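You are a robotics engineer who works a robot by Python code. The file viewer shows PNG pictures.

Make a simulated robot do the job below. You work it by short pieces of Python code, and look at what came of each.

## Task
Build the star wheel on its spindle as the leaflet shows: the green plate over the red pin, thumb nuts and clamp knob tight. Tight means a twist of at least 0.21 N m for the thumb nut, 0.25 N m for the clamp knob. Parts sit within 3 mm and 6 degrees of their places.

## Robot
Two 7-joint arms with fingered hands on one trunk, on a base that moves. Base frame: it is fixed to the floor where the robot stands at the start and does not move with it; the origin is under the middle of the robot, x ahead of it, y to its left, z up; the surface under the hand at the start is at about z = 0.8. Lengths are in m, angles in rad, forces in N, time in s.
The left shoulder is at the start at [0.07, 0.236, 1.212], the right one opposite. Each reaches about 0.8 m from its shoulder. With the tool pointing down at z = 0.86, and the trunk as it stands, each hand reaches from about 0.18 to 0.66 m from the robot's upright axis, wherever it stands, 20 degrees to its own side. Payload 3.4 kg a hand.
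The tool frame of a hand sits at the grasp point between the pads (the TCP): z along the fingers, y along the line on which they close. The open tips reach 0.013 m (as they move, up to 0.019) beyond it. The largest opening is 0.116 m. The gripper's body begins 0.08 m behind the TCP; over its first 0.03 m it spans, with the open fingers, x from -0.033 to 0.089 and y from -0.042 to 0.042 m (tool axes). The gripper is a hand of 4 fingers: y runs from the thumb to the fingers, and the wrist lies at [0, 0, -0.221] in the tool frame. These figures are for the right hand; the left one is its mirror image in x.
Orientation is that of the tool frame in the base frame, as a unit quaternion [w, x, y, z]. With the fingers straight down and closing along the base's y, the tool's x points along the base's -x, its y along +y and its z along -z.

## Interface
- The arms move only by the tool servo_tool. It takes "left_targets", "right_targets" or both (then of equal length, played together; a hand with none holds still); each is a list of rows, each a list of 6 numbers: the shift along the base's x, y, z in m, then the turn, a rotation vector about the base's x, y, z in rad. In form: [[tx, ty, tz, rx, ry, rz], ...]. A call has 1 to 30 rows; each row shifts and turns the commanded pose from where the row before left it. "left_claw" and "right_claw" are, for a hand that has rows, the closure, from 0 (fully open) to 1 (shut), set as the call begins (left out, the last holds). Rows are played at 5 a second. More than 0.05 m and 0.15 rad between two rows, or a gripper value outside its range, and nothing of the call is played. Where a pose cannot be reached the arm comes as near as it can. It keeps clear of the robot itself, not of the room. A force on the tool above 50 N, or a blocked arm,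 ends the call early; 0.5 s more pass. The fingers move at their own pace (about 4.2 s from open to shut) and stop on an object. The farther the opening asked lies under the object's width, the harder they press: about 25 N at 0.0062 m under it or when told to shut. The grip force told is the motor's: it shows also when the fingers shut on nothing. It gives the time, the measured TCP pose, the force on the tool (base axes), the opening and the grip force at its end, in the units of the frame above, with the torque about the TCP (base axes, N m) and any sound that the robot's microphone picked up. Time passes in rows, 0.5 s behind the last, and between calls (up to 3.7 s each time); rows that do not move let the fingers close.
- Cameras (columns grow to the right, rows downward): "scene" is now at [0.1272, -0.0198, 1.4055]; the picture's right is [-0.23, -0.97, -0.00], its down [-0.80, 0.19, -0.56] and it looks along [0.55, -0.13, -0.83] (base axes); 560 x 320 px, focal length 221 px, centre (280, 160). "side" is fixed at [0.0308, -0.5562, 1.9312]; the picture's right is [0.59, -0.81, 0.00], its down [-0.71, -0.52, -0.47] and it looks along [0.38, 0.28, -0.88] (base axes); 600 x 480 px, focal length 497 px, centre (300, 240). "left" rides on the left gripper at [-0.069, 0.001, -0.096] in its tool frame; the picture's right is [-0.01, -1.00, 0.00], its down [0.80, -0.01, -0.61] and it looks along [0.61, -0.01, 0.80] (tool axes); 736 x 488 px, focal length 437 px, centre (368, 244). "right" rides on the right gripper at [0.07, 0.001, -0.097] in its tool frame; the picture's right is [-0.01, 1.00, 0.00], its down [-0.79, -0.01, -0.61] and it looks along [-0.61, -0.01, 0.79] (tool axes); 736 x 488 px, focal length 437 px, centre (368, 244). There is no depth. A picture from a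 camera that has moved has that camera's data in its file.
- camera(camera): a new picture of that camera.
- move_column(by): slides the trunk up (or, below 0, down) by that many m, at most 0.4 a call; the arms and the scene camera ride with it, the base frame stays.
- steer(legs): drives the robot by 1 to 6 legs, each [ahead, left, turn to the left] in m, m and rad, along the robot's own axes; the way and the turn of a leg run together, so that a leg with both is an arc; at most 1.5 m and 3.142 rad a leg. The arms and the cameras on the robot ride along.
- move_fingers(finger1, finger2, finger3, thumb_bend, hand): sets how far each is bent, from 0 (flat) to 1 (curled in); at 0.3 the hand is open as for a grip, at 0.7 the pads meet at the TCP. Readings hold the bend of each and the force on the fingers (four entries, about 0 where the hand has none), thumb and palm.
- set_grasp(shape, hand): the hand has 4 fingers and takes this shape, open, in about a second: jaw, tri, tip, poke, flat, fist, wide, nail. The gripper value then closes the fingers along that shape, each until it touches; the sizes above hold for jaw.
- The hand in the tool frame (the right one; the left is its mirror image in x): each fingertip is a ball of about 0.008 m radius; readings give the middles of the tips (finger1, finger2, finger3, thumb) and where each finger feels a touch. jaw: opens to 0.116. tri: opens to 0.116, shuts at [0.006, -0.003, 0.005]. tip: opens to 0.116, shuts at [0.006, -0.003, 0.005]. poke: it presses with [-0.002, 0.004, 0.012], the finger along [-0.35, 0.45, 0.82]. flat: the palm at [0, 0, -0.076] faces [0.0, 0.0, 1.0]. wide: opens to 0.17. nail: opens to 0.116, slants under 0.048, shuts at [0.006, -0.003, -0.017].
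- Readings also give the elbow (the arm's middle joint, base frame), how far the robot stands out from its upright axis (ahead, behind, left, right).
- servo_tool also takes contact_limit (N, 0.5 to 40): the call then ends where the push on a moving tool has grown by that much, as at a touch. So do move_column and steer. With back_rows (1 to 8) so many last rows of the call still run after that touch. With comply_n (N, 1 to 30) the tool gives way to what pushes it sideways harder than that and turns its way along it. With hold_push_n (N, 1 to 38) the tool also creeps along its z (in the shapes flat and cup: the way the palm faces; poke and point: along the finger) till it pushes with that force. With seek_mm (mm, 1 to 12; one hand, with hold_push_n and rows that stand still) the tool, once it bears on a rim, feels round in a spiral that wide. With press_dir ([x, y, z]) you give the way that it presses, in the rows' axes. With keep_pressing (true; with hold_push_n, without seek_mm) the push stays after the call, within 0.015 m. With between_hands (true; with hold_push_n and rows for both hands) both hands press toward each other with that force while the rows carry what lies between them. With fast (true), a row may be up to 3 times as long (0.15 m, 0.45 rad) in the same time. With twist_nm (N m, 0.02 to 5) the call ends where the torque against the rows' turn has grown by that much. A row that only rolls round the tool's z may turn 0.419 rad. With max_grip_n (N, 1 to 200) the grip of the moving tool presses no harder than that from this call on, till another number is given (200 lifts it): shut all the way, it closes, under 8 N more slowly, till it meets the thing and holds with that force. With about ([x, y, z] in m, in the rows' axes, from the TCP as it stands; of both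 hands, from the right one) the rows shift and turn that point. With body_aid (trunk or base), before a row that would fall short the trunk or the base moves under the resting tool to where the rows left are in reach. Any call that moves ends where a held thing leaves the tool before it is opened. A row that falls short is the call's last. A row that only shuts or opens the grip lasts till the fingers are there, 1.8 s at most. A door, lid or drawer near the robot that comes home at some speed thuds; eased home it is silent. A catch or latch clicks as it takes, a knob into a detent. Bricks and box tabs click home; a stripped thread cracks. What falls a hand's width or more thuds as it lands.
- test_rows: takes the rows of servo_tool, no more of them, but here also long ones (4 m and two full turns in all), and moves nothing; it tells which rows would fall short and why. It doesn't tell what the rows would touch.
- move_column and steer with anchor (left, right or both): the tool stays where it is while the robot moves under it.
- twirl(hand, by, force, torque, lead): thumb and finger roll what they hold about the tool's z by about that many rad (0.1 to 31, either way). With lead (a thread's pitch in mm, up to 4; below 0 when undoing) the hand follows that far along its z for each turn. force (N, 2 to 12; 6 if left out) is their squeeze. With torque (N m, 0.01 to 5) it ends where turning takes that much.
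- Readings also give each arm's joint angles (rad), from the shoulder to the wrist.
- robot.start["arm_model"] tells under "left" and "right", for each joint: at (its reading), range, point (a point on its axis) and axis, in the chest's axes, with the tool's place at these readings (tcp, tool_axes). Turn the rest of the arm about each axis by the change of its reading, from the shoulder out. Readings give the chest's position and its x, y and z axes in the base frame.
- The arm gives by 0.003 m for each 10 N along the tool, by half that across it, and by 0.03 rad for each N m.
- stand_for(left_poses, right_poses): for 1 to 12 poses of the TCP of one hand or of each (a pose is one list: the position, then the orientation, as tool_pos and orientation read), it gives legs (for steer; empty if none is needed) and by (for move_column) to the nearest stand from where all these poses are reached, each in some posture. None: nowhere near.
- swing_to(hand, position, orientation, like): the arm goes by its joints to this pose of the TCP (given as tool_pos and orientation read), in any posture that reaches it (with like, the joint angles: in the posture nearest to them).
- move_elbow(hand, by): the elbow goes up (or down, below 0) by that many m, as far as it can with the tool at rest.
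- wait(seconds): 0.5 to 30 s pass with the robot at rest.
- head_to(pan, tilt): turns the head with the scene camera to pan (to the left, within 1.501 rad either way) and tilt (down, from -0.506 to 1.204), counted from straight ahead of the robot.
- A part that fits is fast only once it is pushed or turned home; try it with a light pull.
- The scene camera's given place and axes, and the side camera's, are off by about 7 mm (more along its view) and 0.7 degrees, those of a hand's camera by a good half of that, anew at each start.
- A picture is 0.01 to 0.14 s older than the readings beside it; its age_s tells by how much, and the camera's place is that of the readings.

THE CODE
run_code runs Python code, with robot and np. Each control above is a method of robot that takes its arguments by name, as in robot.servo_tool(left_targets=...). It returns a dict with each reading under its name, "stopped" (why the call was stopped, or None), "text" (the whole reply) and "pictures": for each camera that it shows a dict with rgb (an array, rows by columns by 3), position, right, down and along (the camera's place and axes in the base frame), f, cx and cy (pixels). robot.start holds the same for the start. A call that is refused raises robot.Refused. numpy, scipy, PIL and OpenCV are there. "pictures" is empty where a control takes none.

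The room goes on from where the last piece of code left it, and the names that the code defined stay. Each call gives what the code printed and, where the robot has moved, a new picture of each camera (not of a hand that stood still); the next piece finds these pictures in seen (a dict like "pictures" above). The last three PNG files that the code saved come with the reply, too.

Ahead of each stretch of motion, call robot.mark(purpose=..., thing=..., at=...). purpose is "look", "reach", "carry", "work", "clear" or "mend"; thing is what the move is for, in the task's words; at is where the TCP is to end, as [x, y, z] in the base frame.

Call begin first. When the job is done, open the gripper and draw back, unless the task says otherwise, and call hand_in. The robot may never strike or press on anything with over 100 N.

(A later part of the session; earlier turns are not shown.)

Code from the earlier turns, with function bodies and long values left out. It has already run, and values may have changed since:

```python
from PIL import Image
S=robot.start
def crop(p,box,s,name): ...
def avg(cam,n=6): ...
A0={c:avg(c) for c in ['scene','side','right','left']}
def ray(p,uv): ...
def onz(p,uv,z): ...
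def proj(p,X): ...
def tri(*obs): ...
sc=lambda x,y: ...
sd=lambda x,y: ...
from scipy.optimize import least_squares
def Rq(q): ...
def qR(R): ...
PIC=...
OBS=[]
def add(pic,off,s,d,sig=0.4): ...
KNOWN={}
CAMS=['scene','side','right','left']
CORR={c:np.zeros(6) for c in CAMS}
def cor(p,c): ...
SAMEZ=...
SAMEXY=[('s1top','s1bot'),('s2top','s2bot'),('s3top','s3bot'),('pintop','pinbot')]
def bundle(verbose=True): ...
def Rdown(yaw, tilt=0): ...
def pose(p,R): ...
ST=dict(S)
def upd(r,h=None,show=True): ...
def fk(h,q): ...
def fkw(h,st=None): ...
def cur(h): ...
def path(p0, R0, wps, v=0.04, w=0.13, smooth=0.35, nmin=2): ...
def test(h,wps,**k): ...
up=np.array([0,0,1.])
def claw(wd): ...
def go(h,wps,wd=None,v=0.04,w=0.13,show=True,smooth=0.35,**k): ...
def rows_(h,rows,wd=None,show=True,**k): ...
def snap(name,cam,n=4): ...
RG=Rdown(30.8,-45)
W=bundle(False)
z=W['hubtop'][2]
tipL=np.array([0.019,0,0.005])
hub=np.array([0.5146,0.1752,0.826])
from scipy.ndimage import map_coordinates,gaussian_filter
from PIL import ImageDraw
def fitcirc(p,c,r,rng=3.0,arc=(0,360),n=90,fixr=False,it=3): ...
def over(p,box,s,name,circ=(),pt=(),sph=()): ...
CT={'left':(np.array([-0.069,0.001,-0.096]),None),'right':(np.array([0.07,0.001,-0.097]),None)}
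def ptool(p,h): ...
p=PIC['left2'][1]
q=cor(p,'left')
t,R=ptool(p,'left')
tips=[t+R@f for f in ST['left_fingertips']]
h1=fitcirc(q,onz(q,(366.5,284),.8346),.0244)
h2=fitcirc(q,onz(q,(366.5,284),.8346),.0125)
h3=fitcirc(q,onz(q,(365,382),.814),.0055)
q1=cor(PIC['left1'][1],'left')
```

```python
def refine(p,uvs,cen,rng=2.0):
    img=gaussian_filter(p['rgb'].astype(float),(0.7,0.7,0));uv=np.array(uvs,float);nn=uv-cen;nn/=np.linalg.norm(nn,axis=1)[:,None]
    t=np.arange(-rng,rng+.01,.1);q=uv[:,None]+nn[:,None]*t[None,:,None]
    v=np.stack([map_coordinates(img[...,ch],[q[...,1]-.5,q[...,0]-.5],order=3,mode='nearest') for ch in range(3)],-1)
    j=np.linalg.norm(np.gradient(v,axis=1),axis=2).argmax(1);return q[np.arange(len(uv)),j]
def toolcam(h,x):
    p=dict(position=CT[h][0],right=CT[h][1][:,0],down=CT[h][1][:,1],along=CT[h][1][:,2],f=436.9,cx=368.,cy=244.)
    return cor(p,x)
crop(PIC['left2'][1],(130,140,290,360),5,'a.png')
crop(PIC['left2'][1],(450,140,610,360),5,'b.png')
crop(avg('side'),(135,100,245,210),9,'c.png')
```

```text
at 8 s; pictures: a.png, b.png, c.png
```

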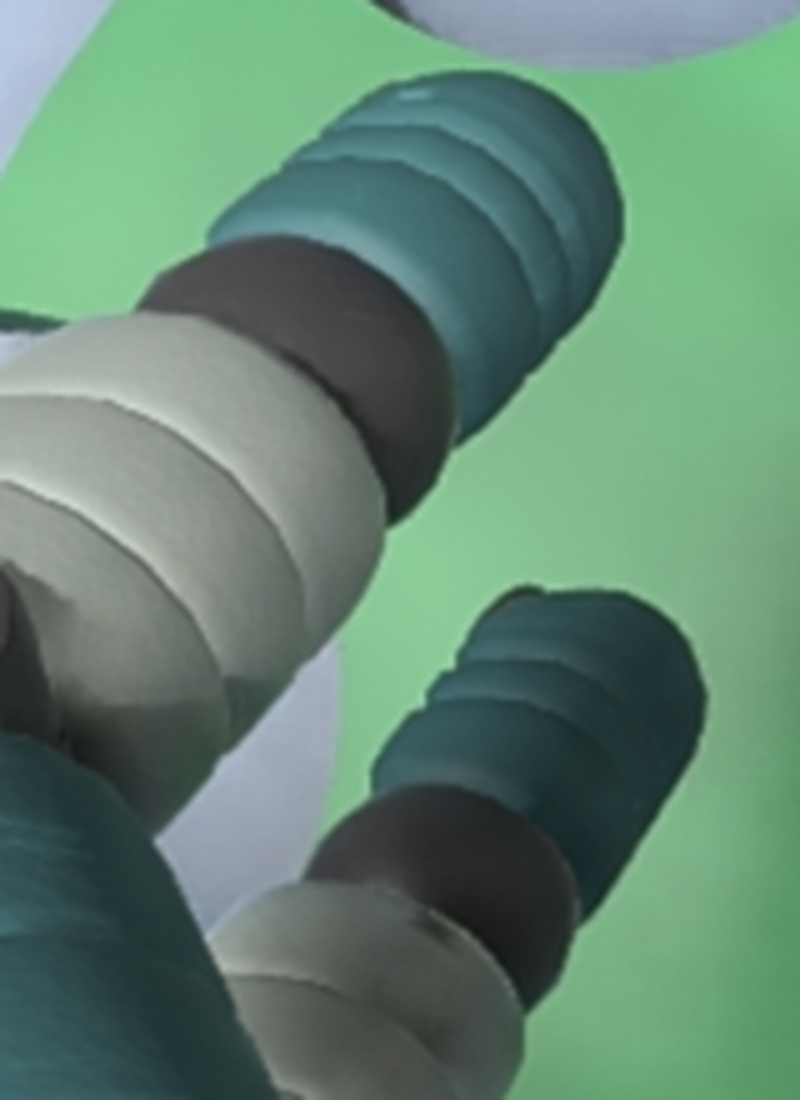

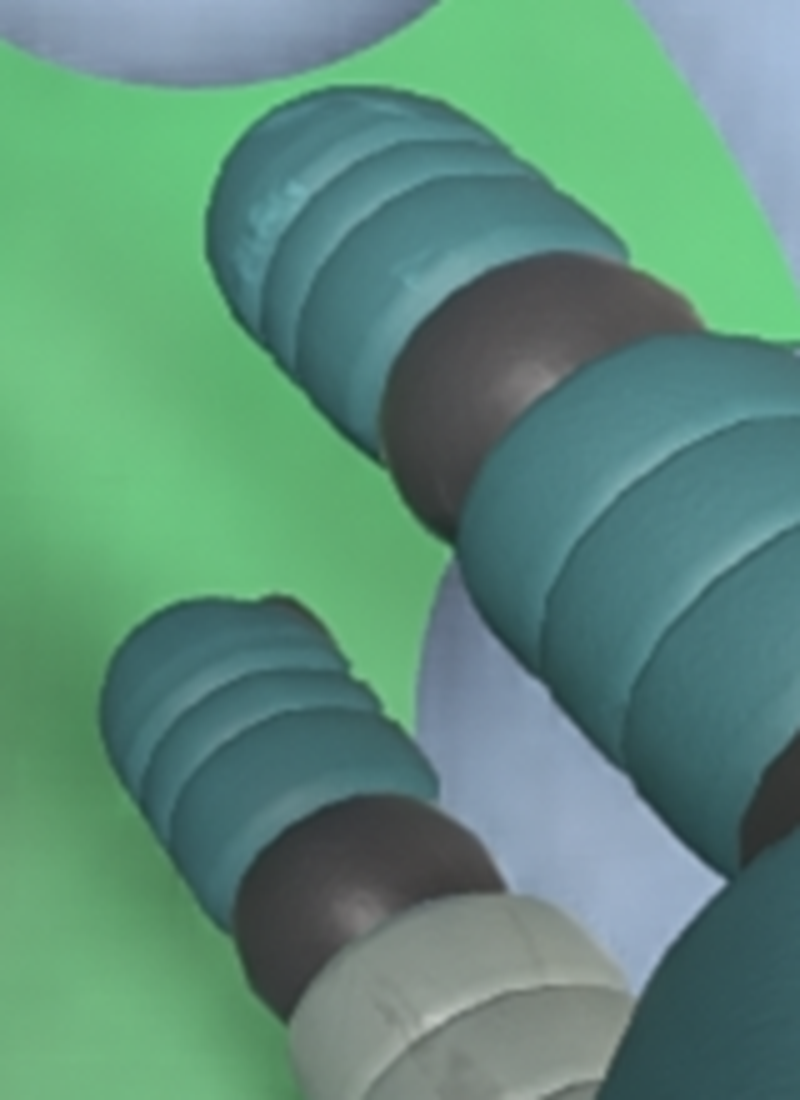

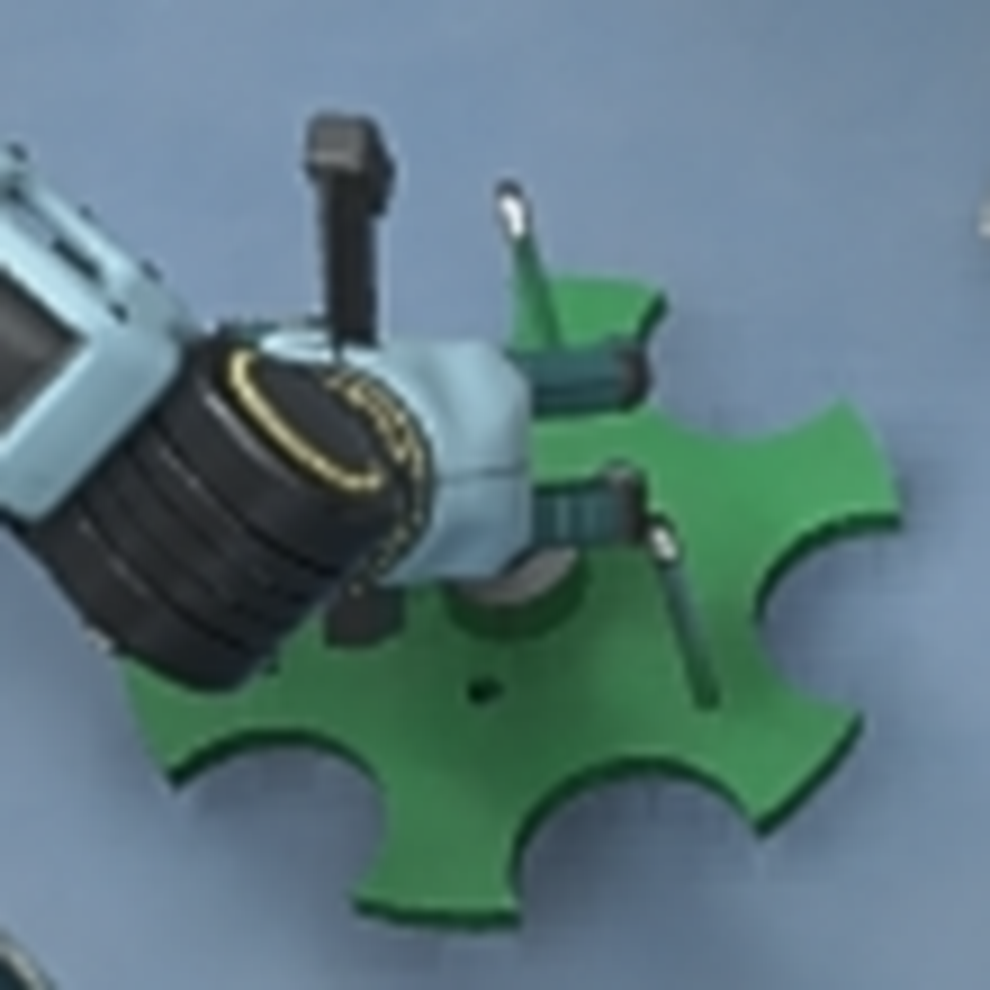

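```python
L=lambda ps:[(130+x/5,140+y/5) for x,y in ps]
Rr=lambda ps:[(450+x/5,140+y/5) for x,y in ps]
J={(-1,1):L([(137,306),(165,270),(225,241),(290,236),(360,258),(415,300),(450,365),(454,430),(432,487),(395,522)]),
   (1,1):L([(304,876),(330,828),(380,793),(440,785),(500,802),(550,843),(576,900),(568,960),(535,1003)]),
   (-1,-1):Rr([(450,542),(405,500),(383,440),(390,370),(430,312),(490,270),(560,252),(630,265),(685,298),(704,326)]),
   (1,-1):Rr([(285,1020),(250,985),(233,925),(250,868),(295,822),(350,798),(415,799),(470,832),(503,885)])}
T={(-1,1):L([(440,73),(500,72),(560,100),(605,150),(624,210),(615,265)]),
   (1,1):L([(600,590),(640,600),(682,635),(705,690),(700,740)]),
   (-1,-1):Rr([(390,87),(330,88),(270,115),(225,165),(206,230),(215,280)]),
   (1,-1):Rr([(205,598),(165,610),(122,647),(100,705),(105,750)])}
def sphres(c,uvs,X,r):
    out=[]
    for uv in uvs:
        o,d=ray(c,uv);v=X-o;out.append((np.linalg.norm(v-d*(v@d))-r)/np.linalg.norm(v)*437)
    return np.array(out)
def res(x):
    c=toolcam('left',x[:6]);r=[]
    for D,y in ((J,x[6:9]),(T,x[9:12])):
        for (sx,sy),uvs in D.items(): r.append(sphres(c,uvs,np.array([sx*.019,sy*y[0],y[1]]),y[2])/.5)
    r.append((x[:6]-CORR['left'])/[.003,.003,.003,.003,.003,.003])
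    return np.concatenate(r)
s=least_squares(res,np.r_[CORR['left'],.044,-.015,.008,.041,.003,.008],x_scale=.001)
print(s.x,np.sqrt((s.fun**2).mean()),np.sqrt(np.diag(np.linalg.inv(s.jac.T@s.jac))))
print(toolcam('left',s.x[:6])['position'],toolcam('left',CORR['left'])['position'])
```

```text
[-0.0016 -0.0048 -0.0138 -0.0027  0.0068  0.0006  0.0468 -0.0137  0.0081  0.0419  0.0052  0.008 ] 0.9198799968642659 [0.0003 0.0018 0.0024 0.0024 0.0019 0.0006 0.0001 0.003  0.     0.0002 0.003  0.0001]
[-0.0812  0.0027 -0.1041] [-0.0765  0.0015 -0.1041]
at 8 s; pictures: none, as the robot has not moved
```

```python
SPH=[]  # (hand, uvs, centre in tool, r)
def tipsnom(h,wd):
    m=1 if h=='right' else -1;y=wd/2+.008
    return [np.array(v) for v in [(m*.019,y,.005),(-m*.019,y,.005),(-m*.019,-y,.005),(m*.019,-y,.005)]]
def tipedges(p,h,x,wd,arc=(-15,75),rng=4):
    c=toolcam(h,x);out=[]
    for X in tipsnom(h,wd):
        v=X-c['position'];v/=np.linalg.norm(v);e1=np.cross(c['down'],v);e1/=np.linalg.norm(e1);e2=np.cross(v,e1)
        cen=proj(c,X);sg=1 if cen[0]<368 else -1
        a=np.radians(np.linspace(*arc,8))
        uv=proj(c,X+.008*(np.cos(a)[:,None]*e1*sg-np.sin(a)[:,None]*e2))
        out.append((h,refine(p,uv,cen,rng),X,.008))
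    return out
def fitcam(h,E,x0):
    s=least_squares(lambda x:np.concatenate([sphres(toolcam(h,x),e[1],e[2],e[3])/.5 for e in E]+[(x-x0)/[.01,.01,.01,.004,.004,.004]]),x0,x_scale=.001,loss='soft_l1')
    print(h,s.x,np.sqrt((s.fun**2).mean()));return s.x
xl=s.x[:6].copy()
EL=tipedges(PIC['left2'][1],'left',xl,.0668)+tipedges(A0['left'],'left',xl,.1158)
xl=fitcam('left',EL,CORR['left'])
xr=CORR['right'].copy()
for rng in [8,4,2]:
    ER=tipedges(A0['right'],'right',xr,.1159,rng=rng);xr=fitcam('right',ER,CORR['right'])
for h,x,nm in [('left',xl,'a.png'),('right',xr,'b.png')]:
    c=toolcam(h,x);c['rgb']=A0[h]['rgb'];over(c,(40,100,700,340),2,nm,sph=[(t,.008) for t in tipsnom(h,.1158)])
```

```text
left [-0.001  -0.0059 -0.0113 -0.01    0.003   0.0002] 1.7259480420499802
right [-0.0016 -0.0023 -0.001  -0.0066 -0.0022  0.0014] 0.6356311882187613
right [-0.0016 -0.0022 -0.0009 -0.0065 -0.0025  0.0012] 0.6075231109166657
right [-0.0016 -0.0022 -0.0009 -0.0067 -0.0024  0.0012] 0.608428592818219
at 8 s; pictures: a.png, b.png
```

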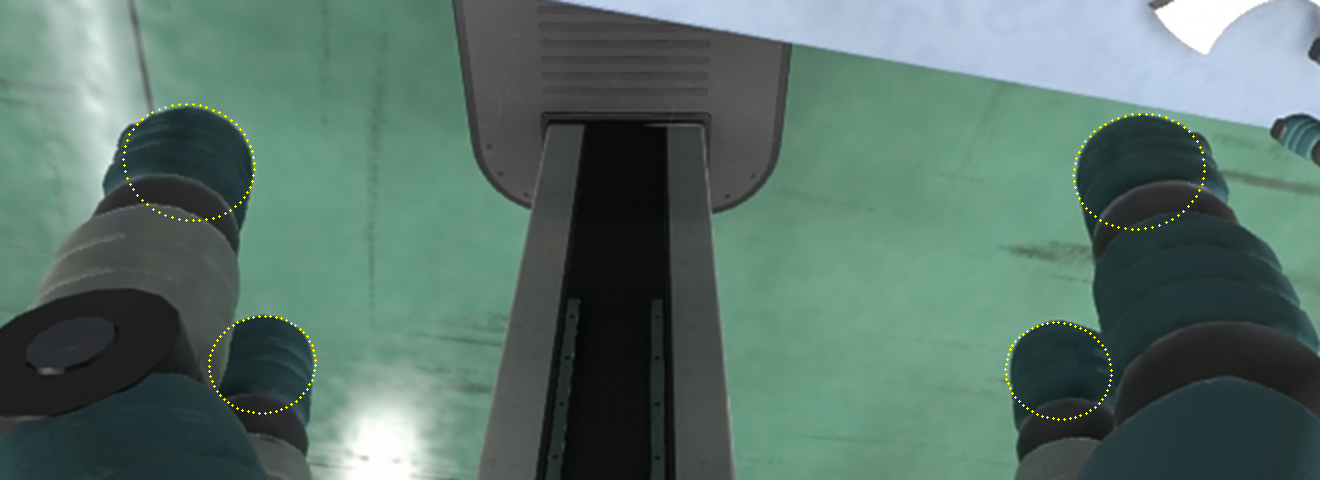

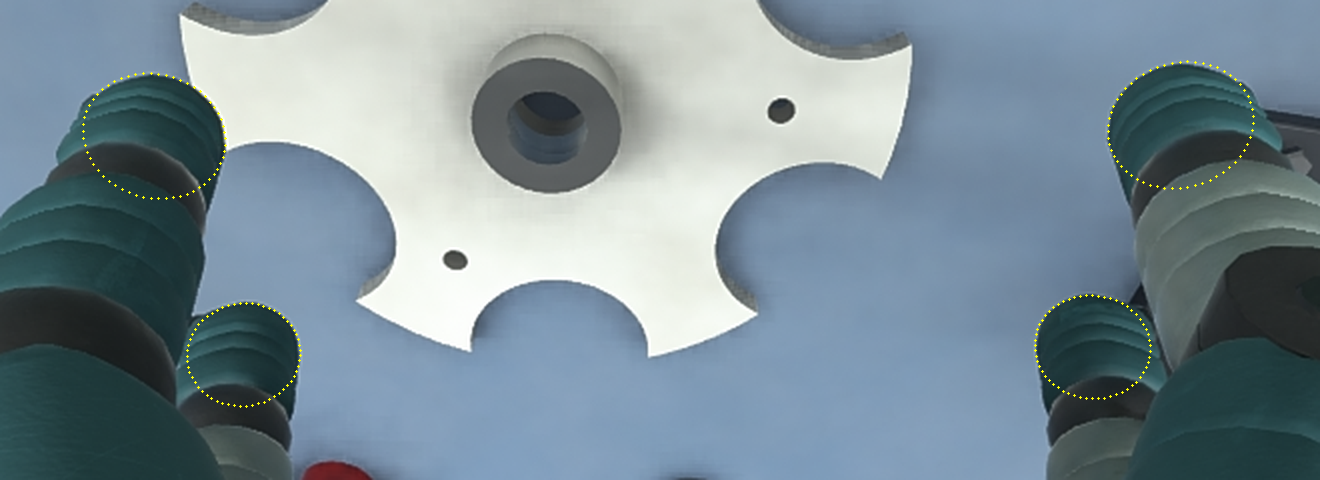

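```python
SPH=EL+ER
DP={}
def bundle(verbose=True):
    names=sorted({o[1] for o in OBS})
    X0=[]
    for n in names:
        ob=[(cor(PIC[o[0]][1],PIC[o[0]][0]),o[2]) for o in OBS if o[1]==n]
        X0.append(KNOWN[n][0] if n in KNOWN else W[n] if n in W else tri(*ob)[0] if len(ob)>1 else onz(*ob[0],0.82))
    ix={n:i for i,n in enumerate(names)}
    pics=sorted({o[0] for o in OBS})
    G={k:([ix[o[1]] for o in OBS if o[0]==k],np.array([o[2] for o in OBS if o[0]==k]),np.array([o[3] for o in OBS if o[0]==k])) for k in pics}
    sg=np.array([[.0013]*3+[.003]*3 if PIC[k][0] in('left','right') else [.0004]*3+[.001]*3 for k in pics])
    SP={h:(np.concatenate([e[1] for e in SPH if e[0]==h]),np.concatenate([[e[2]]*len(e[1]) for e in SPH if e[0]==h])) for h in('left','right')}
    def res(x):
        C={c:x[6*i:6*i+6] for i,c in enumerate(CAMS)}
        D=x[24:24+6*len(pics)].reshape(-1,6);X=x[24+6*len(pics):].reshape(-1,3);r=[]
        for i,k in enumerate(pics):
            Q=cor(PIC[k][1],C[PIC[k][0]]+D[i]);g=G[k];r.append(((proj(Q,X[g[0]])-g[1])/g[2][:,None]).ravel())
        for c in CAMS:
            s=1 if c in('scene','side') else .7
            r.append(C[c]/(s*np.array([.006,.006,.01,.008,.008,.008])))
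        r.append((D/sg).ravel())
        for h,(uv,Xs) in SP.items():
            c=toolcam(h,C[h]);d=c['along']+np.outer((uv[:,0]-368)/436.9,c['right'])+np.outer((uv[:,1]-244)/436.9,c['down']);d/=np.linalg.norm(d,axis=1)[:,None]
            v=Xs-c['position'];r.append((np.linalg.norm(np.cross(v,d),axis=1)-.008)/.0005)
        for n in KNOWN:
            if n in ix: r.append((X[ix[n]]-KNOWN[n][0])/KNOWN[n][1])
        for g in SAMEZ:
            z=np.array([X[ix[n],2] for n in g if n in ix]); r.append((z-z.mean())/.0005)
        for a,b in SAMEXY: r.append((X[ix[a],:2]-X[ix[b],:2])/.0005)
        return np.concatenate(r)
    x0=np.concatenate([CORR[c] for c in CAMS]+[np.zeros(6*len(pics))]+X0)
    s=least_squares(res,x0,loss='soft_l1',f_scale=2,x_scale=.001,max_nfev=15)
    for i,c in enumerate(CAMS): CORR[c]=s.x[6*i:6*i+6]; print(c,CORR[c])
    for i,k in enumerate(pics): DP[k]=s.x[24+6*i:30+6*i]
    X=s.x[24+6*len(pics):].reshape(-1,3)
    print('rms',np.sqrt((res(s.x)[:2*len(OBS)]**2).mean()))
    return {n:X[ix[n]] for n in names}
add('left2',(0,0),1,dict(hubtop=proj(q,h1[0]),pinhole=proj(q,h3[0]),G1=(318,41),G2=(421,42),G3=(555,119),G4=(181,112),G5=(118,201)),0.6)
add('left1',(170,35),4,dict(G1=(388,110),G2=(571,111),G3=(806,241),G4=(145,239),G5=(43,391)),0.5)
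SAMEZ[0]+=['G1','G2','G3','G4','G5']
W=bundle()
for k in ['hubtop','pinhole','s1top','s2top','s3top','pintop','pinbot','spintop','whub','leafL']: print(k,W[k])
print(DP)
p=PIC['left2'][1];q=cor(p,'left');qq=cor(p,CORR['left']+DP['left2'])
def rebase(X,a,b):
    Ra=np.stack([a['right'],a['down'],a['along']],1);Rb=np.stack([b['right'],b['down'],b['along']],1)
    return b['position']+Rb@np.linalg.solve(Ra,X-a['position'])
t,R=ptool(p,'left')
for k in ['hubtop','pinhole']: print(k,'from tips',rebase(W[k],qq,q)-(t+R@tipL))
```

```text
scene [-0.0059 -0.0066  0.004   0.0009 -0.0106 -0.001 ]
side [-0.0027  0.0027  0.0027 -0.0012 -0.0019  0.0012]
right [-0.0018 -0.0016 -0.0009 -0.0017 -0.0012  0.0013]
left [-0.0008 -0.005  -0.0111 -0.0038  0.0019  0.0004]
rms 0.3947008464576402
hubtop [0.5157 0.177  0.8324]
pinhole [0.4796 0.1556 0.8127]
s1top [0.5831 0.2168 0.9007]
s2top [0.5168 0.0989 0.9004]
s3top [0.4471 0.2144 0.9005]
pintop [ 0.4371 -0.1168  0.8908]
pinbot [ 0.4372 -0.1169  0.8699]
spintop [ 0.4778 -0.1242  0.9941]
whub [ 0.3893 -0.427   0.8298]
leafL [0.7125 0.1521 0.8055]
{'left0': array([ 0.0001, -0.0001, -0.0008,  0.0003,  0.0001,  0.0005]), 'left1': array([-0.0005,  0.0006,  0.0007,  0.0006, -0.0003, -0.0003]), 'left2': array([ 0.0001,  0.0003, -0.0004, -0.0003,  0.    , -0.0002]), 'right0': array([-0.0009, -0.0005,  0.    ,  0.0005, -0.0007,  0.0001]), 'scene0': array([-0.    , -0.    ,  0.    ,  0.    , -0.0001, -0.    ]), 'side0': array([-0.,  0.,  0., -0., -0.,  0.])}
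hubtop from tips [ 0.0007  0.0017 -0.0314]
pinhole from tips [-0.0354 -0.0197 -0.051 ]
at 8 s; pictures: none, as the robot has not moved
```

```python
def rel(h,d,rot=(0,0,0),n=None,**k):
    d=np.array(d,float);rot=np.array(rot,float)
    n=n or max(1,int(np.ceil(max(np.linalg.norm(d)/.02,np.linalg.norm(rot)/.1))))
    return rows_(h,[np.r_[d,rot]/n]*n,**k)
Z=[0]*6
r=rel('left',[0.0007,0.0017,-0.039],n=4,wd=0.060,contact_limit=6)
p=snap('left3','left');q=cor(p,'left');t,R=ptool(p,'left')
h1=fitcirc(q,W['hubtop'],.024,rng=6);print(h1,t+R@tipL)
```

```text
t 9.6 stopped None
   tool_pos [0.5237, 0.1834, 0.8419]
   orientation [0.369, -0.248, 0.89, 0.101]
   ft_force [0.4, 0.6, -0.5]
   ft_torque [0.02, 0.03, -0.04]
   gripper_width 0.0596
   grasp_force 0.0
   finger forces [0.1, 0.0, 0.1, 0.0, 0.1, 0.1]
   joint angles [1.614, 0.405, -2.318, 1.806, -2.463, 1.316, 0.784]
   {"left joints allow a turn about the tool's z of": [3.84, -2.618]}
cam in tool [-0.0693  0.0002 -0.0951] [ 0.6062 -0.0054  0.7953]
(array([0.5156, 0.1769, 0.8324]), 0.02386, 4e-05) [0.5165 0.1778 0.8245]
at 10 s; pictures: scene, left, side
```

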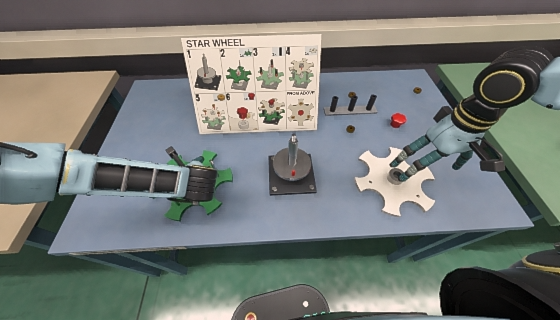

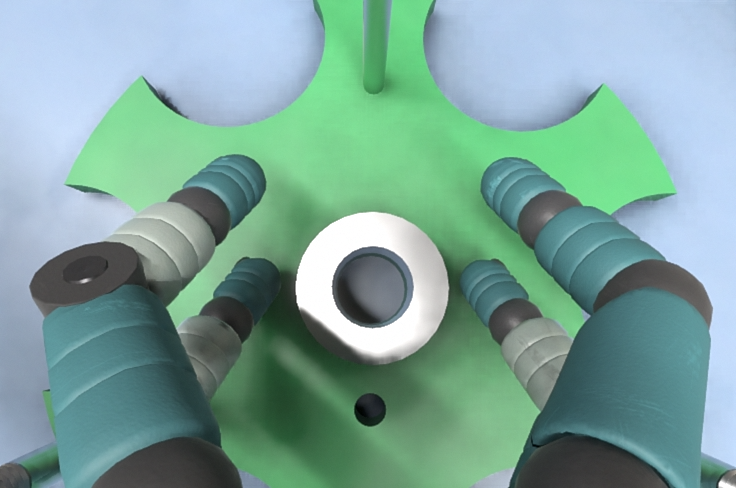

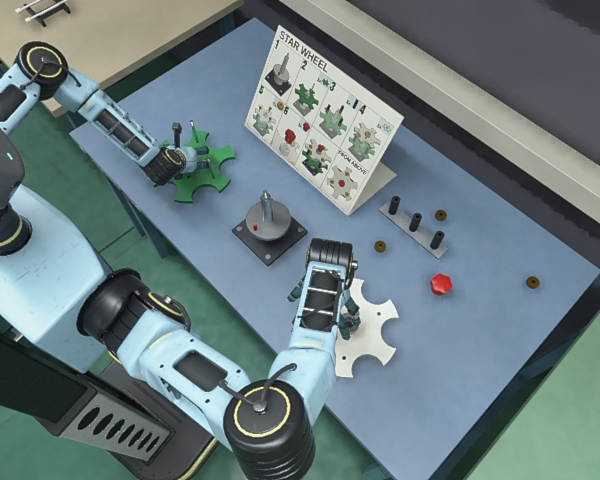

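```python
r=rows_('left',[[-.0008,-.0006,0,0,0,0],Z,Z,Z,Z],wd=0.038)
print(r['left_fingertips'],r['left_bend'])
```

```text
t 11.3 stopped None
   tool_pos [0.5233, 0.1826, 0.8412]
   orientation [0.37, -0.249, 0.89, 0.1]
   ft_force [0.1, -1.0, 1.6]
   ft_torque [-0.06, -0.02, 0.04]
   gripper_width 0.0392
   grasp_force 0.0
   finger forces [0.1, 3.1, 3.4, 0.0, 0.1, 0.0]
   joint angles [1.613, 0.403, -2.318, 1.808, -2.464, 1.319, 0.785]
   {'left_mean force': [0.95, 0.19, 0.5], 'left_touch': [None, [0.0202, 0.023, 0.0046], [0.02, -0.0247, 0.0044], None], 'right_mean force': [0.32, -0.04, 0.22], "left joints allow a turn about the tool's z of": [3.84, -2.618]}
[[-0.0188, 0.027, 0.0054], [0.0185, 0.0312, 0.005], [0.0192, -0.0297, 0.0048], [-0.0189, -0.0273, 0.0037]] [0.57, 0.55, 0.55, 0.57]
at 11 s; pictures: scene, left, side
```

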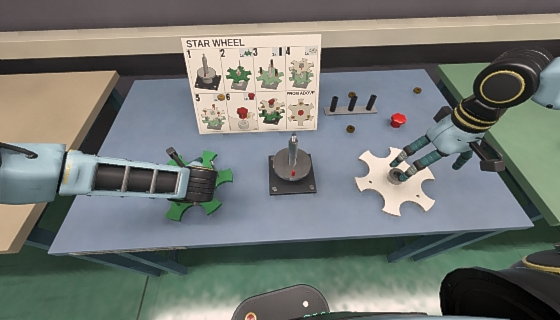

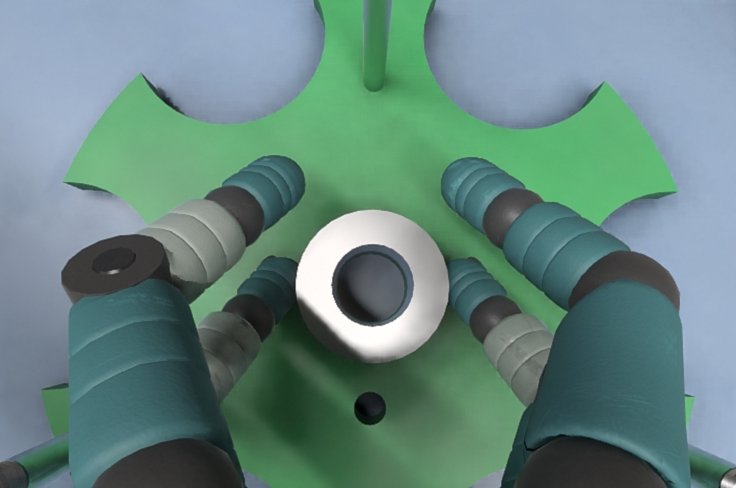

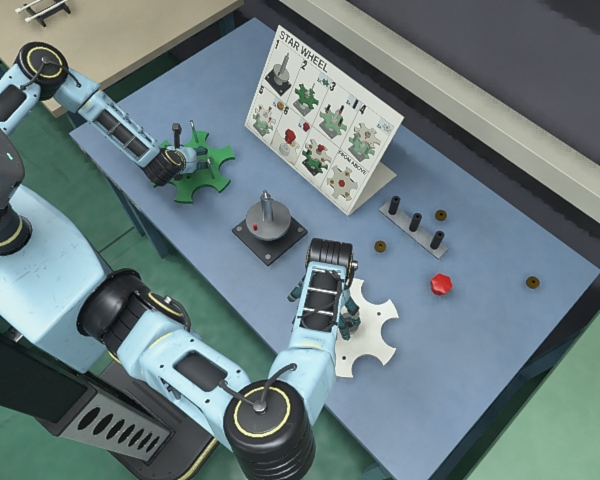

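```python
r=upd(robot.move_fingers(finger2=0.7,finger3=0.7,hand='left'),'left')
print(r['left_fingertips'],r['left_bend'])
pG=snap('left4','left')
Image.fromarray(pG['rgb']).save('a.png')
```

```text
t 12.2 stopped None
   tool_pos [0.5232, 0.1828, 0.8413]
   orientation [0.369, -0.247, 0.89, 0.1]
   ft_force [1.0, 0.3, 2.5]
   ft_torque [-0.01, 0.01, -0.01]
   gripper_width 0.0387
   grasp_force 4.0
   finger forces [0.0, 4.1, 4.2, 0.0, 0.0, 0.0]
   joint angles [1.613, 0.405, -2.318, 1.808, -2.464, 1.318, 0.785]
   {'left_mean force': [0.36, -0.36, 1.98], 'left_touch': [None, [0.0198, 0.0231, 0.0054], [0.0197, -0.0243, 0.0047], None], 'right_mean force': [0.06, -0.11, 0.16]}
[[-0.0188, 0.027, 0.0054], [0.0192, 0.0282, 0.0062], [0.0188, -0.0296, 0.0065], [-0.0189, -0.0273, 0.0037]] [0.57, 0.55, 0.55, 0.57]
cam in tool [-0.0695  0.0006 -0.0964] [ 0.6074 -0.0046  0.7945]
at 12 s; pictures: scene, side, a.png
```

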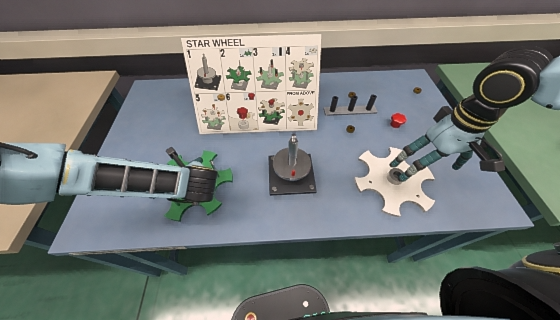

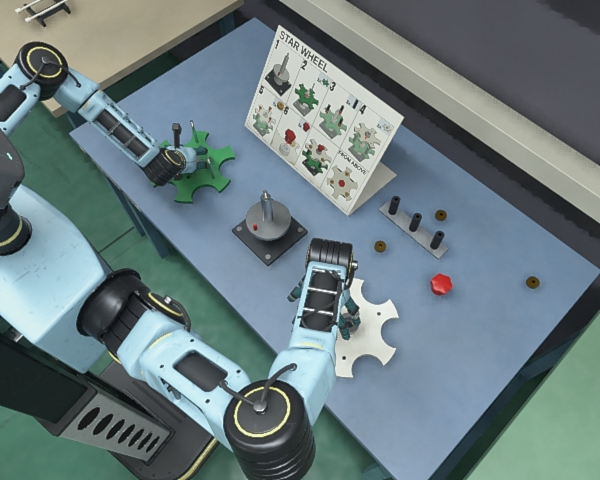

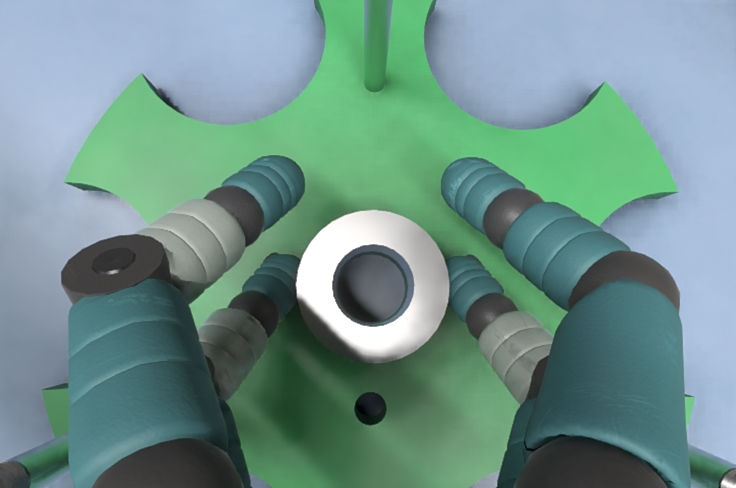

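```python
r=upd(robot.wait(seconds=0.6),'left')
print(r['left_fingertips'],r['left_bend'])
```

```text
t 12.8 stopped None
   tool_pos [0.5232, 0.1827, 0.8414]
   orientation [0.369, -0.247, 0.89, 0.1]
   ft_force [0.5, -0.6, 2.9]
   ft_torque [0.01, -0.05, 0.02]
   gripper_width 0.0387
   grasp_force 4.5
   finger forces [0.1, 3.9, 4.1, 0.0, 0.1, 0.1]
   joint angles [1.613, 0.405, -2.318, 1.808, -2.464, 1.319, 0.785]
   {'left_mean force': [0.59, 0.33, 1.95], 'left_touch': [None, [0.0201, 0.0225, 0.0054], [0.0203, -0.024, 0.0044], None], 'right_mean force': [0.15, -0.05, 0.16]}
[[-0.0188, 0.027, 0.0054], [0.0192, 0.0282, 0.0062], [0.0188, -0.0296, 0.0065], [-0.0189, -0.0273, 0.0037]] [0.57, 0.55, 0.55, 0.57]
at 13 s; pictures: scene, side
```

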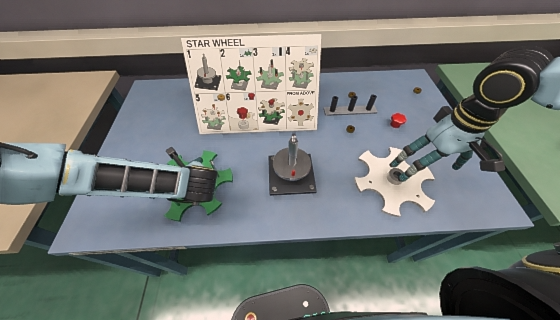

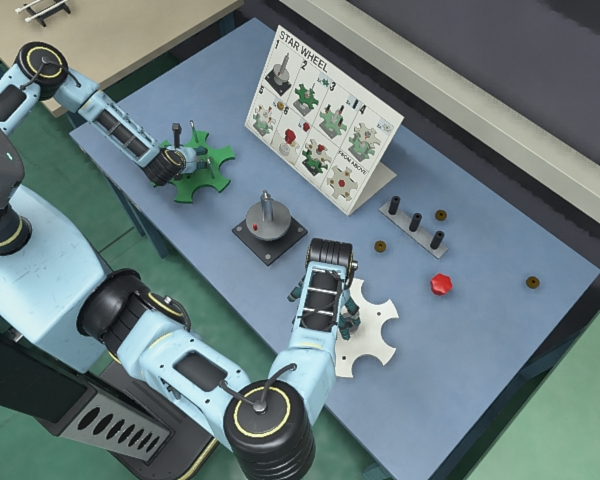

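```python
r=rows_('left',[Z],wd=0.0,max_grip_n=30)
print(r['left_fingertips'],r['left_bend'])
```

```text
t 18.0 stopped None
   tool_pos [0.5235, 0.183, 0.8407]
   orientation [0.37, -0.247, 0.89, 0.101]
   ft_force [0.8, 1.1, 0.0]
   ft_torque [0.02, -0.04, -0.02]
   gripper_width 0.0144
   grasp_force 2.6
   finger forces [0.1, 3.4, 3.1, 0.0, 0.0, 0.0]
   joint angles [1.611, 0.403, -2.32, 1.808, -2.466, 1.319, 0.787]
   {'left_mean force': [0.7, 0.7, -0.03], 'left_touch': [None, [0.0202, 0.0228, 0.0039], [0.0201, -0.0248, 0.0034], None], 'right_mean force': [-0.01, -0.02, -0.14], "left joints allow a turn about the tool's z of": [3.84, -2.618]}
[[-0.0189, 0.0046, 0.0042], [0.0192, 0.029, 0.005], [0.0187, -0.0314, 0.0051], [-0.0193, -0.0081, 0.0048]] [0.71, 0.55, 0.54, 0.69]
at 18 s; pictures: scene, left, side
```

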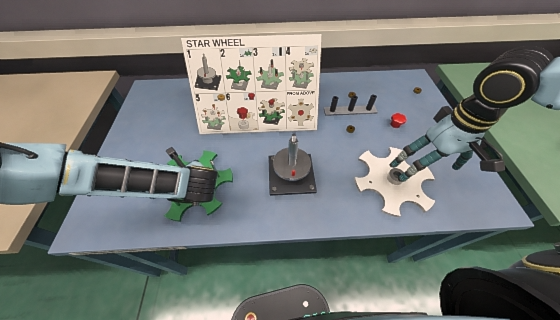

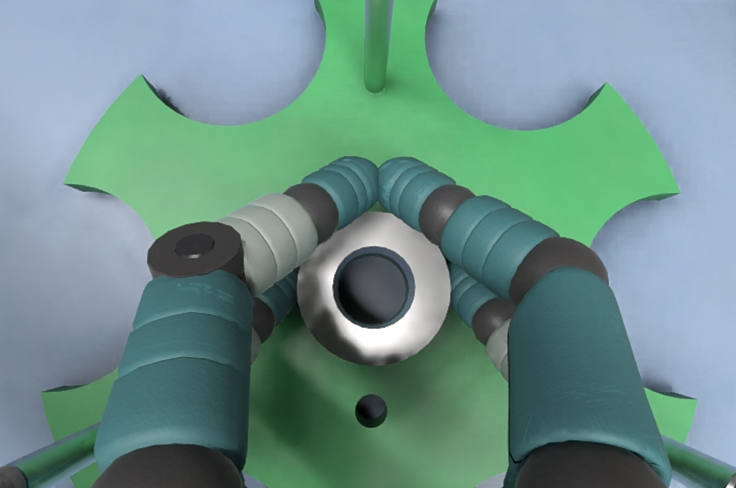

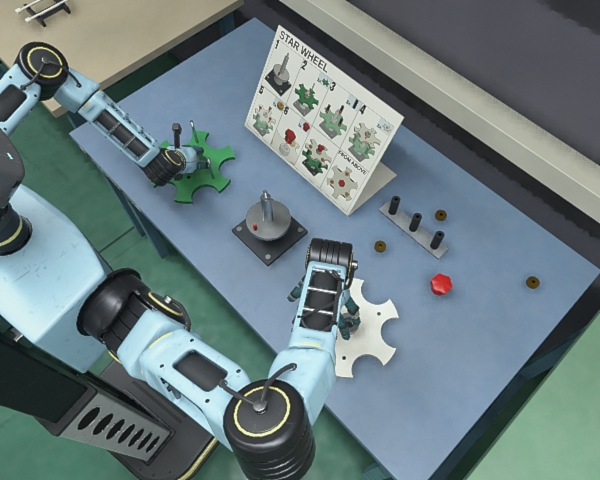

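```python
print(r['text'])
r=upd(robot.wait(seconds=0.5),'left')
print(r['left_fingertips'],r['left_bend'])
```

```text
clock: 18.0
left_tool_pos: [0.5235, 0.183, 0.8407]
left_orientation: [0.37, -0.247, 0.89, 0.101]
left_ft_force: [0.8, 1.1, 0.0]
left_mean force: [0.7, 0.7, -0.03]
left_ft_torque: [0.02, -0.04, -0.02]
left_gripper_width: 0.0144
left_grasp_force: 2.6
left_shape: jaw
left_bend: [0.71, 0.55, 0.54, 0.69]
left_finger forces: [0.1, 3.4, 3.1, 0.0, 0.0, 0.0]
left_fingertips: [[-0.0189, 0.0046, 0.0042], [0.0192, 0.029, 0.005], [0.0187, -0.0314, 0.0051], [-0.0193, -0.0081, 0.0048]]
left_touch: [-, [0.0202, 0.0228, 0.0039], [0.0201, -0.0248, 0.0034], -]
left_joint angles: [1.611, 0.403, -2.32, 1.808, -2.466, 1.319, 0.787]
left_elbow: [0.3278, 0.3261, 1.2006]
right_tool_pos: [0.3282, -0.3895, 0.9884]
right_orientation: [-0.002, 0.0, 1.0, 0.001]
right_ft_force: [0.3, -0.1, -0.1]
right_mean force: [-0.01, -0.02, -0.14]
right_ft_torque: [0.0, -0.02, -0.02]
right_gripper_width: 0.1159
right_grasp_force: 0.0
right_shape: jaw
right_bend: [0.3, 0.3, 0.3, 0.3]
right_finger forces: [0.0, 0.0, 0.1, 0.0, 0.0, 0.1]
right_fingertips: [[0.0186, 0.0663, 0.0051], [-0.0196, 0.0658, 0.0052], [-0.0186, -0.0657, 0.0051], [0.0189, -0.0655, 0.0046]]
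right_joint angles: [0.3, 2.046, -0.506, 2.264, 1.833, -1.162, -1.122]
right_elbow: [0.0613, -0.4885, 1.3233]
left joints allow a turn about the tool's z of: [3.84, -2.618]
trunk travel left (down, up): [-0.719, 0.221]
robot x, y, heading: [0.0055, 0.001, 0.0]
stands out: [0.553, 0.263, 0.395, 0.56]
chest position: [0.0029, -0.0012, 1.21]
chest axes: [[1.0, 0.0, -0.0024], [0.0, 1.0, 0.0009], [0.0024, -0.0009, 1.0]]
head pan, tilt: [-0.232, 0.969]
t 20.9 stopped None
   tool_pos [0.5235, 0.183, 0.8407]
   orientation [0.37, -0.247, 0.89, 0.101]
   ft_force [1.2, 1.3, -1.2]
   ft_torque [0.01, -0.05, 0.02]
   gripper_width 0.0149
   grasp_force 2.9
   finger forces [0.0, 3.3, 3.1, 0.0, 0.1, 0.0]
   joint angles [1.611, 0.403, -2.32, 1.808, -2.466, 1.319, 0.787]
   {'left_mean force': [0.57, 0.5, 0.02], 'left_touch': [None, [0.0199, 0.0237, 0.004], [0.0203, -0.0253, 0.0031], None], 'right_mean force': [-0.05, -0.04, 0.12]}
[[-0.0193, 0.005, 0.0037], [0.0192, 0.029, 0.005], [0.0187, -0.0314, 0.0051], [-0.0193, -0.0081, 0.0048]] [0.71, 0.55, 0.54, 0.69]
at 21 s; pictures: scene, side
```

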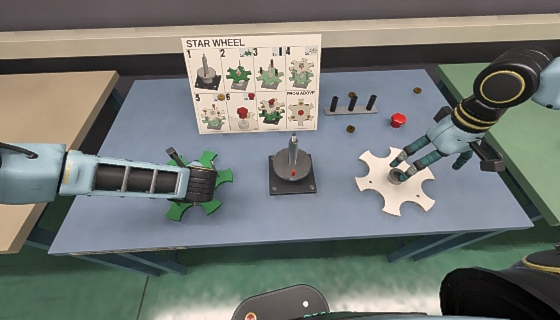

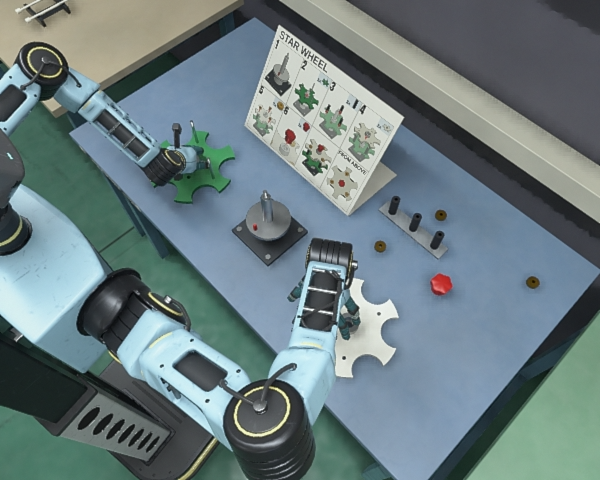

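```python
r=upd(robot.move_fingers(finger1=0.56,thumb_bend=0.56,finger2=0.7,finger3=0.7,hand='left'),'left')
print(r['left_fingertips'],r['left_bend'])
pG=snap('left4','left')
Image.fromarray(pG['rgb']).save('a.png')
```

```text
t 24.1 stopped None
   tool_pos [0.5232, 0.1827, 0.8413]
   orientation [0.37, -0.248, 0.89, 0.101]
   ft_force [0.0, -0.2, 1.4]
   ft_torque [0.0, 0.01, -0.02]
   gripper_width 0.0376
   grasp_force 3.6
   finger forces [0.0, 3.6, 3.5, 0.0, 0.0, 0.0]
   joint angles [1.613, 0.405, -2.318, 1.808, -2.464, 1.318, 0.785]
   {'left_mean force': [0.13, -0.17, 1.18], 'left_touch': [None, [0.0197, 0.0233, 0.0049], [0.0203, -0.0237, 0.0053], None], 'right_mean force': [-0.25, -0.15, 0.06]}
[[-0.0193, 0.0239, 0.005], [0.0195, 0.0287, 0.0066], [0.019, -0.0299, 0.0057], [-0.0188, -0.0284, 0.005]] [0.59, 0.55, 0.54, 0.56]
cam in tool [-0.0697  0.0007 -0.0962] [ 0.609  -0.0052  0.7932]
at 24 s; pictures: scene, left, side, a.png
```

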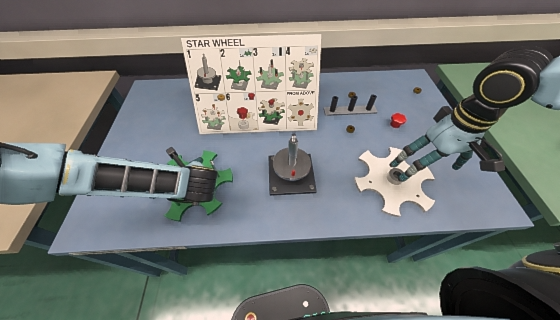

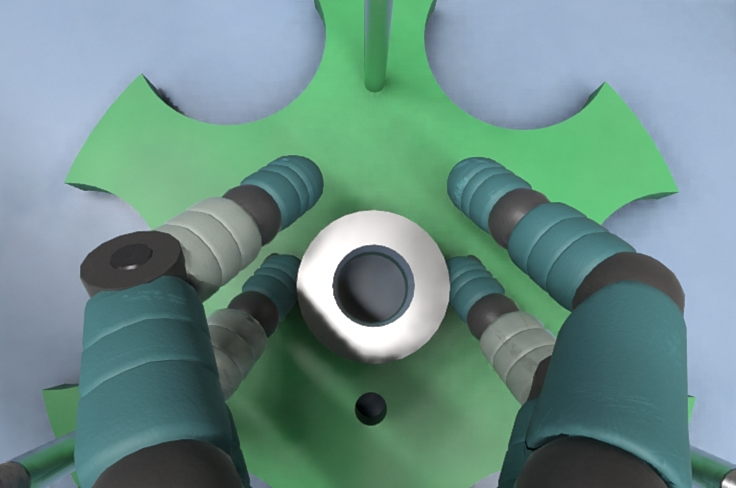

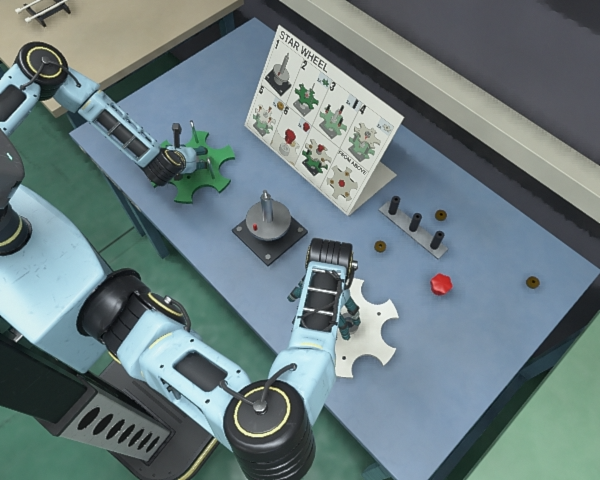

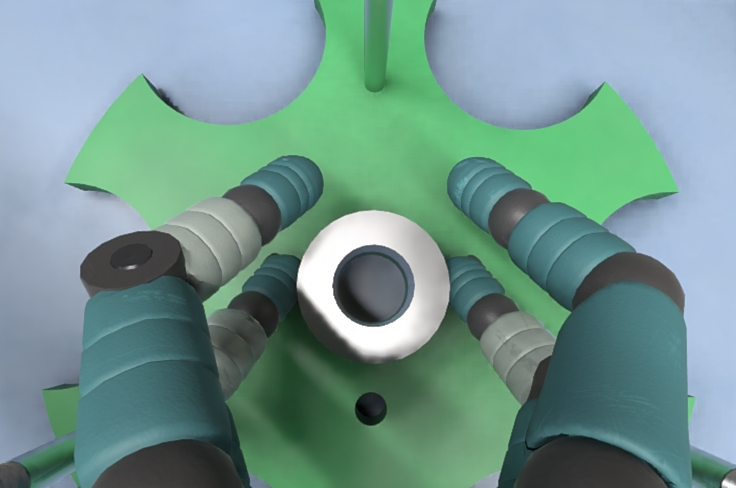

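```python
robot.mark(purpose='carry',thing='green plate',at=[0.487,-0.126,0.907])
r=rows_('left',[[0,0,d,0,0,0] for d in (.002,.003,.005,.005)]+[Z,Z,Z])
print(r['left_fingertips'],r['left_bend'])
```

```text
t 26.0 stopped None
   tool_pos [0.5218, 0.1816, 0.8557]
   orientation [0.37, -0.248, 0.89, 0.101]
   ft_force [-0.7, 0.6, 3.9]
   ft_torque [0.0, 0.06, 0.0]
   gripper_width 0.0418
   grasp_force 1.6
   finger forces [0.0, 2.4, 1.6, 0.0, 0.0, 0.1]
   joint angles [1.648, 0.422, -2.304, 1.847, -2.442, 1.337, 0.768]
   {'left_mean force': [-0.31, 0.51, 2.3], 'left_touch': [None, [0.0233, 0.0218, 0.0119], [0.0239, -0.0218, 0.0117], None], 'right_mean force': [-0.18, 0.09, 0.05], "left joints allow a turn about the tool's z of": [3.84, -2.618]}
[[-0.0191, 0.0287, 0.0046], [0.019, 0.025, 0.0084], [0.0183, -0.0242, 0.0081], [-0.0195, -0.0282, 0.0054]] [0.56, 0.58, 0.58, 0.56]
at 26 s; pictures: scene, left, side
```

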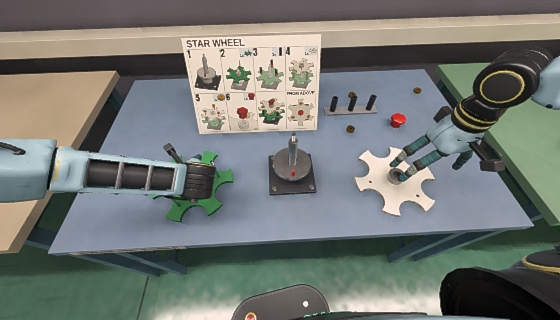

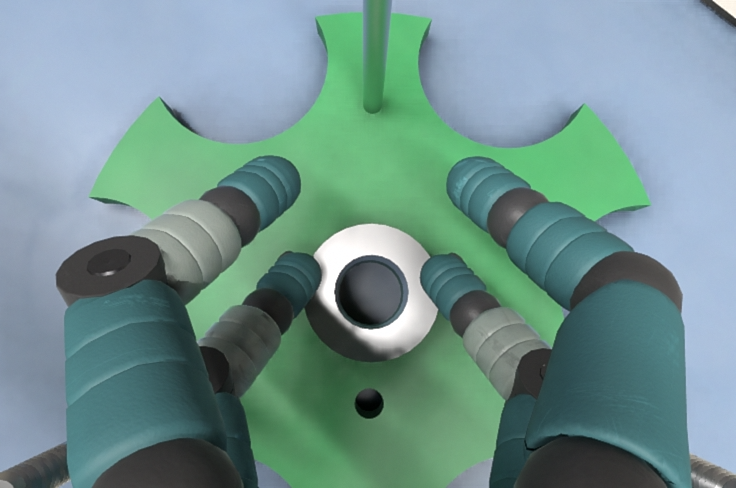

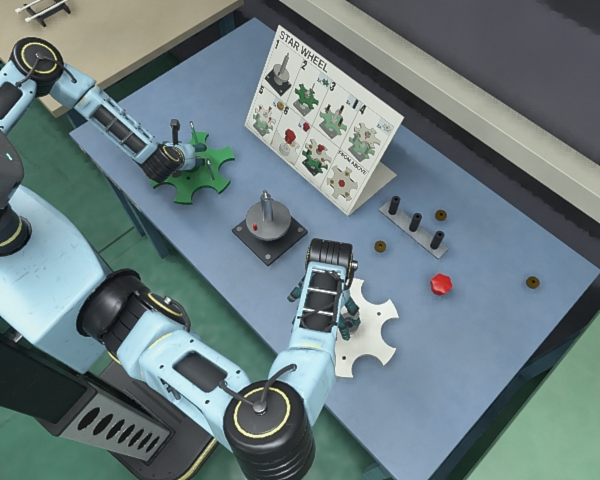

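```python
robot.mark(purpose='mend',thing='green plate',at=[0.521,0.181,0.84])
def circ3(p,uv,r,z0,**k):
    # circle of known radius: fit on plane z0, then slide along the ray to match r
    c,rr,e=fitcirc(p,onz(p,uv,z0),k.pop('r0',r),**k)
    return p['position']+(c-p['position'])*r/rr,e
p=snap('tmp','left');q=cor(p,'left');t,R=ptool(p,'left')
print(fitcirc(q,onz(q,(371,292),.8324),.0127),fitcirc(q,onz(q,(371,292),.8324),.024),fitcirc(q,onz(q,(369,403),.8127),.0055),t+R@tipL)
q=cor(pG,'left');t,R=ptool(pG,'left')
print(fitcirc(q,onz(q,(373,286),.8324),.0127),fitcirc(q,onz(q,(373,286),.8324),.024),t+R@tipL)
over(q,(220,140,530,440),3,'a.png',sph=[(t+R@x,.008) for x in tipsnom('left',.044)])
```

```text
cam in tool [-0.0704  0.0015 -0.0968] [ 0.6084 -0.0058  0.7937]
(array([0.5113, 0.1751, 0.8324]), 0.01286, 3e-05) (array([0.5114, 0.1751, 0.8324]), 0.02398, 4e-05) (array([0.4752, 0.1537, 0.8127]), 0.00551, 3e-05) [0.5133 0.1767 0.8402]
(array([0.5146, 0.176 , 0.8324]), 0.01286, 3e-05) (array([0.5146, 0.1761, 0.8324]), 0.02402, 3e-05) [0.5149 0.1771 0.8249]
at 26 s; pictures: a.png
```

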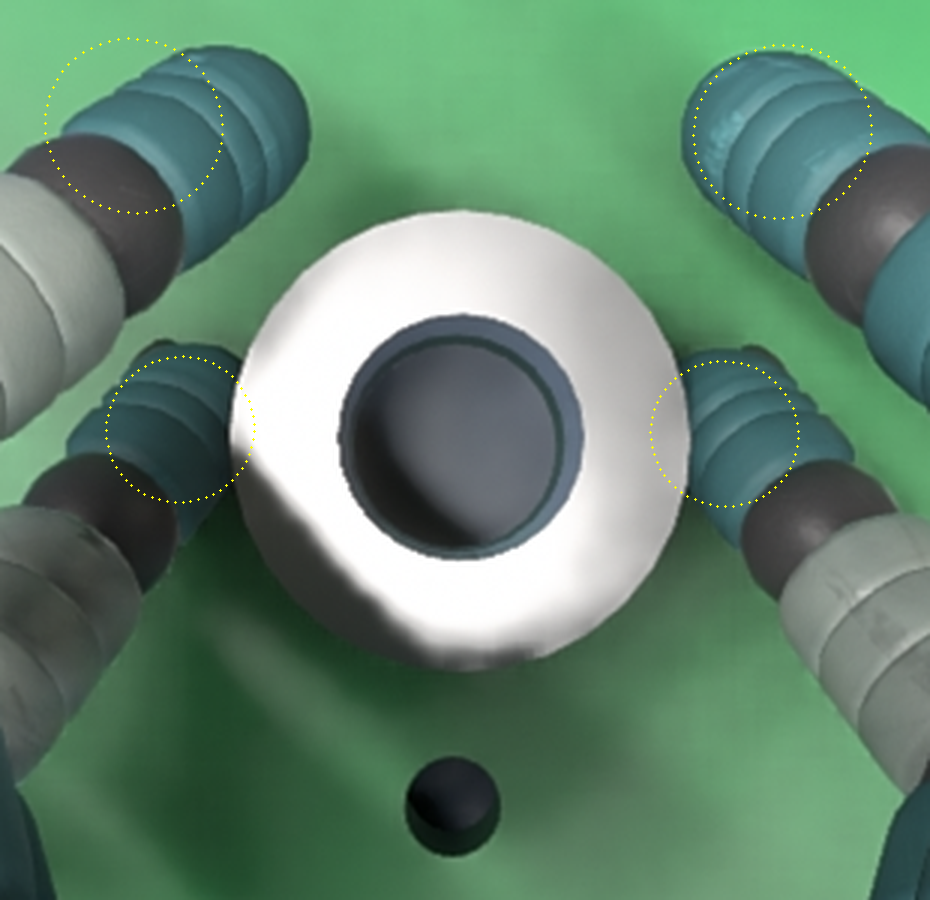

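```python
r=rows_('left',[Z,Z,Z,Z,[-.002,-.0015,-.005,0,0,0],[0,0,-.006,0,0,0],[0,0,-.005,0,0,0]],wd=0.056,contact_limit=8,max_grip_n=200)
p=snap('tmp','left');q=cor(p,'left');t,R=ptool(p,'left')
print(fitcirc(q,[0.5114,0.1751,.8324],.024,rng=8),t+R@tipL)
```

```text
t 28.6 stopped None
   tool_pos [0.5214, 0.1815, 0.8402]
   orientation [0.37, -0.248, 0.89, 0.101]
   ft_force [0.6, -0.2, 0.3]
   ft_torque [0.01, -0.01, 0.03]
   gripper_width 0.0574
   grasp_force 0.1
   finger forces [0.0, 0.0, 0.0, 0.1, 0.0, 0.0]
   joint angles [1.604, 0.401, -2.313, 1.81, -2.468, 1.328, 0.789]
   {"left joints allow a turn about the tool's z of": [3.84, -2.618]}
cam in tool [-0.0689  0.0001 -0.0965] [ 0.6062 -0.0062  0.7953]
(array([0.512 , 0.1749, 0.8324]), 0.02398, 4e-05) [0.5132 0.1751 0.8235]
at 29 s; pictures: scene, left, side
```

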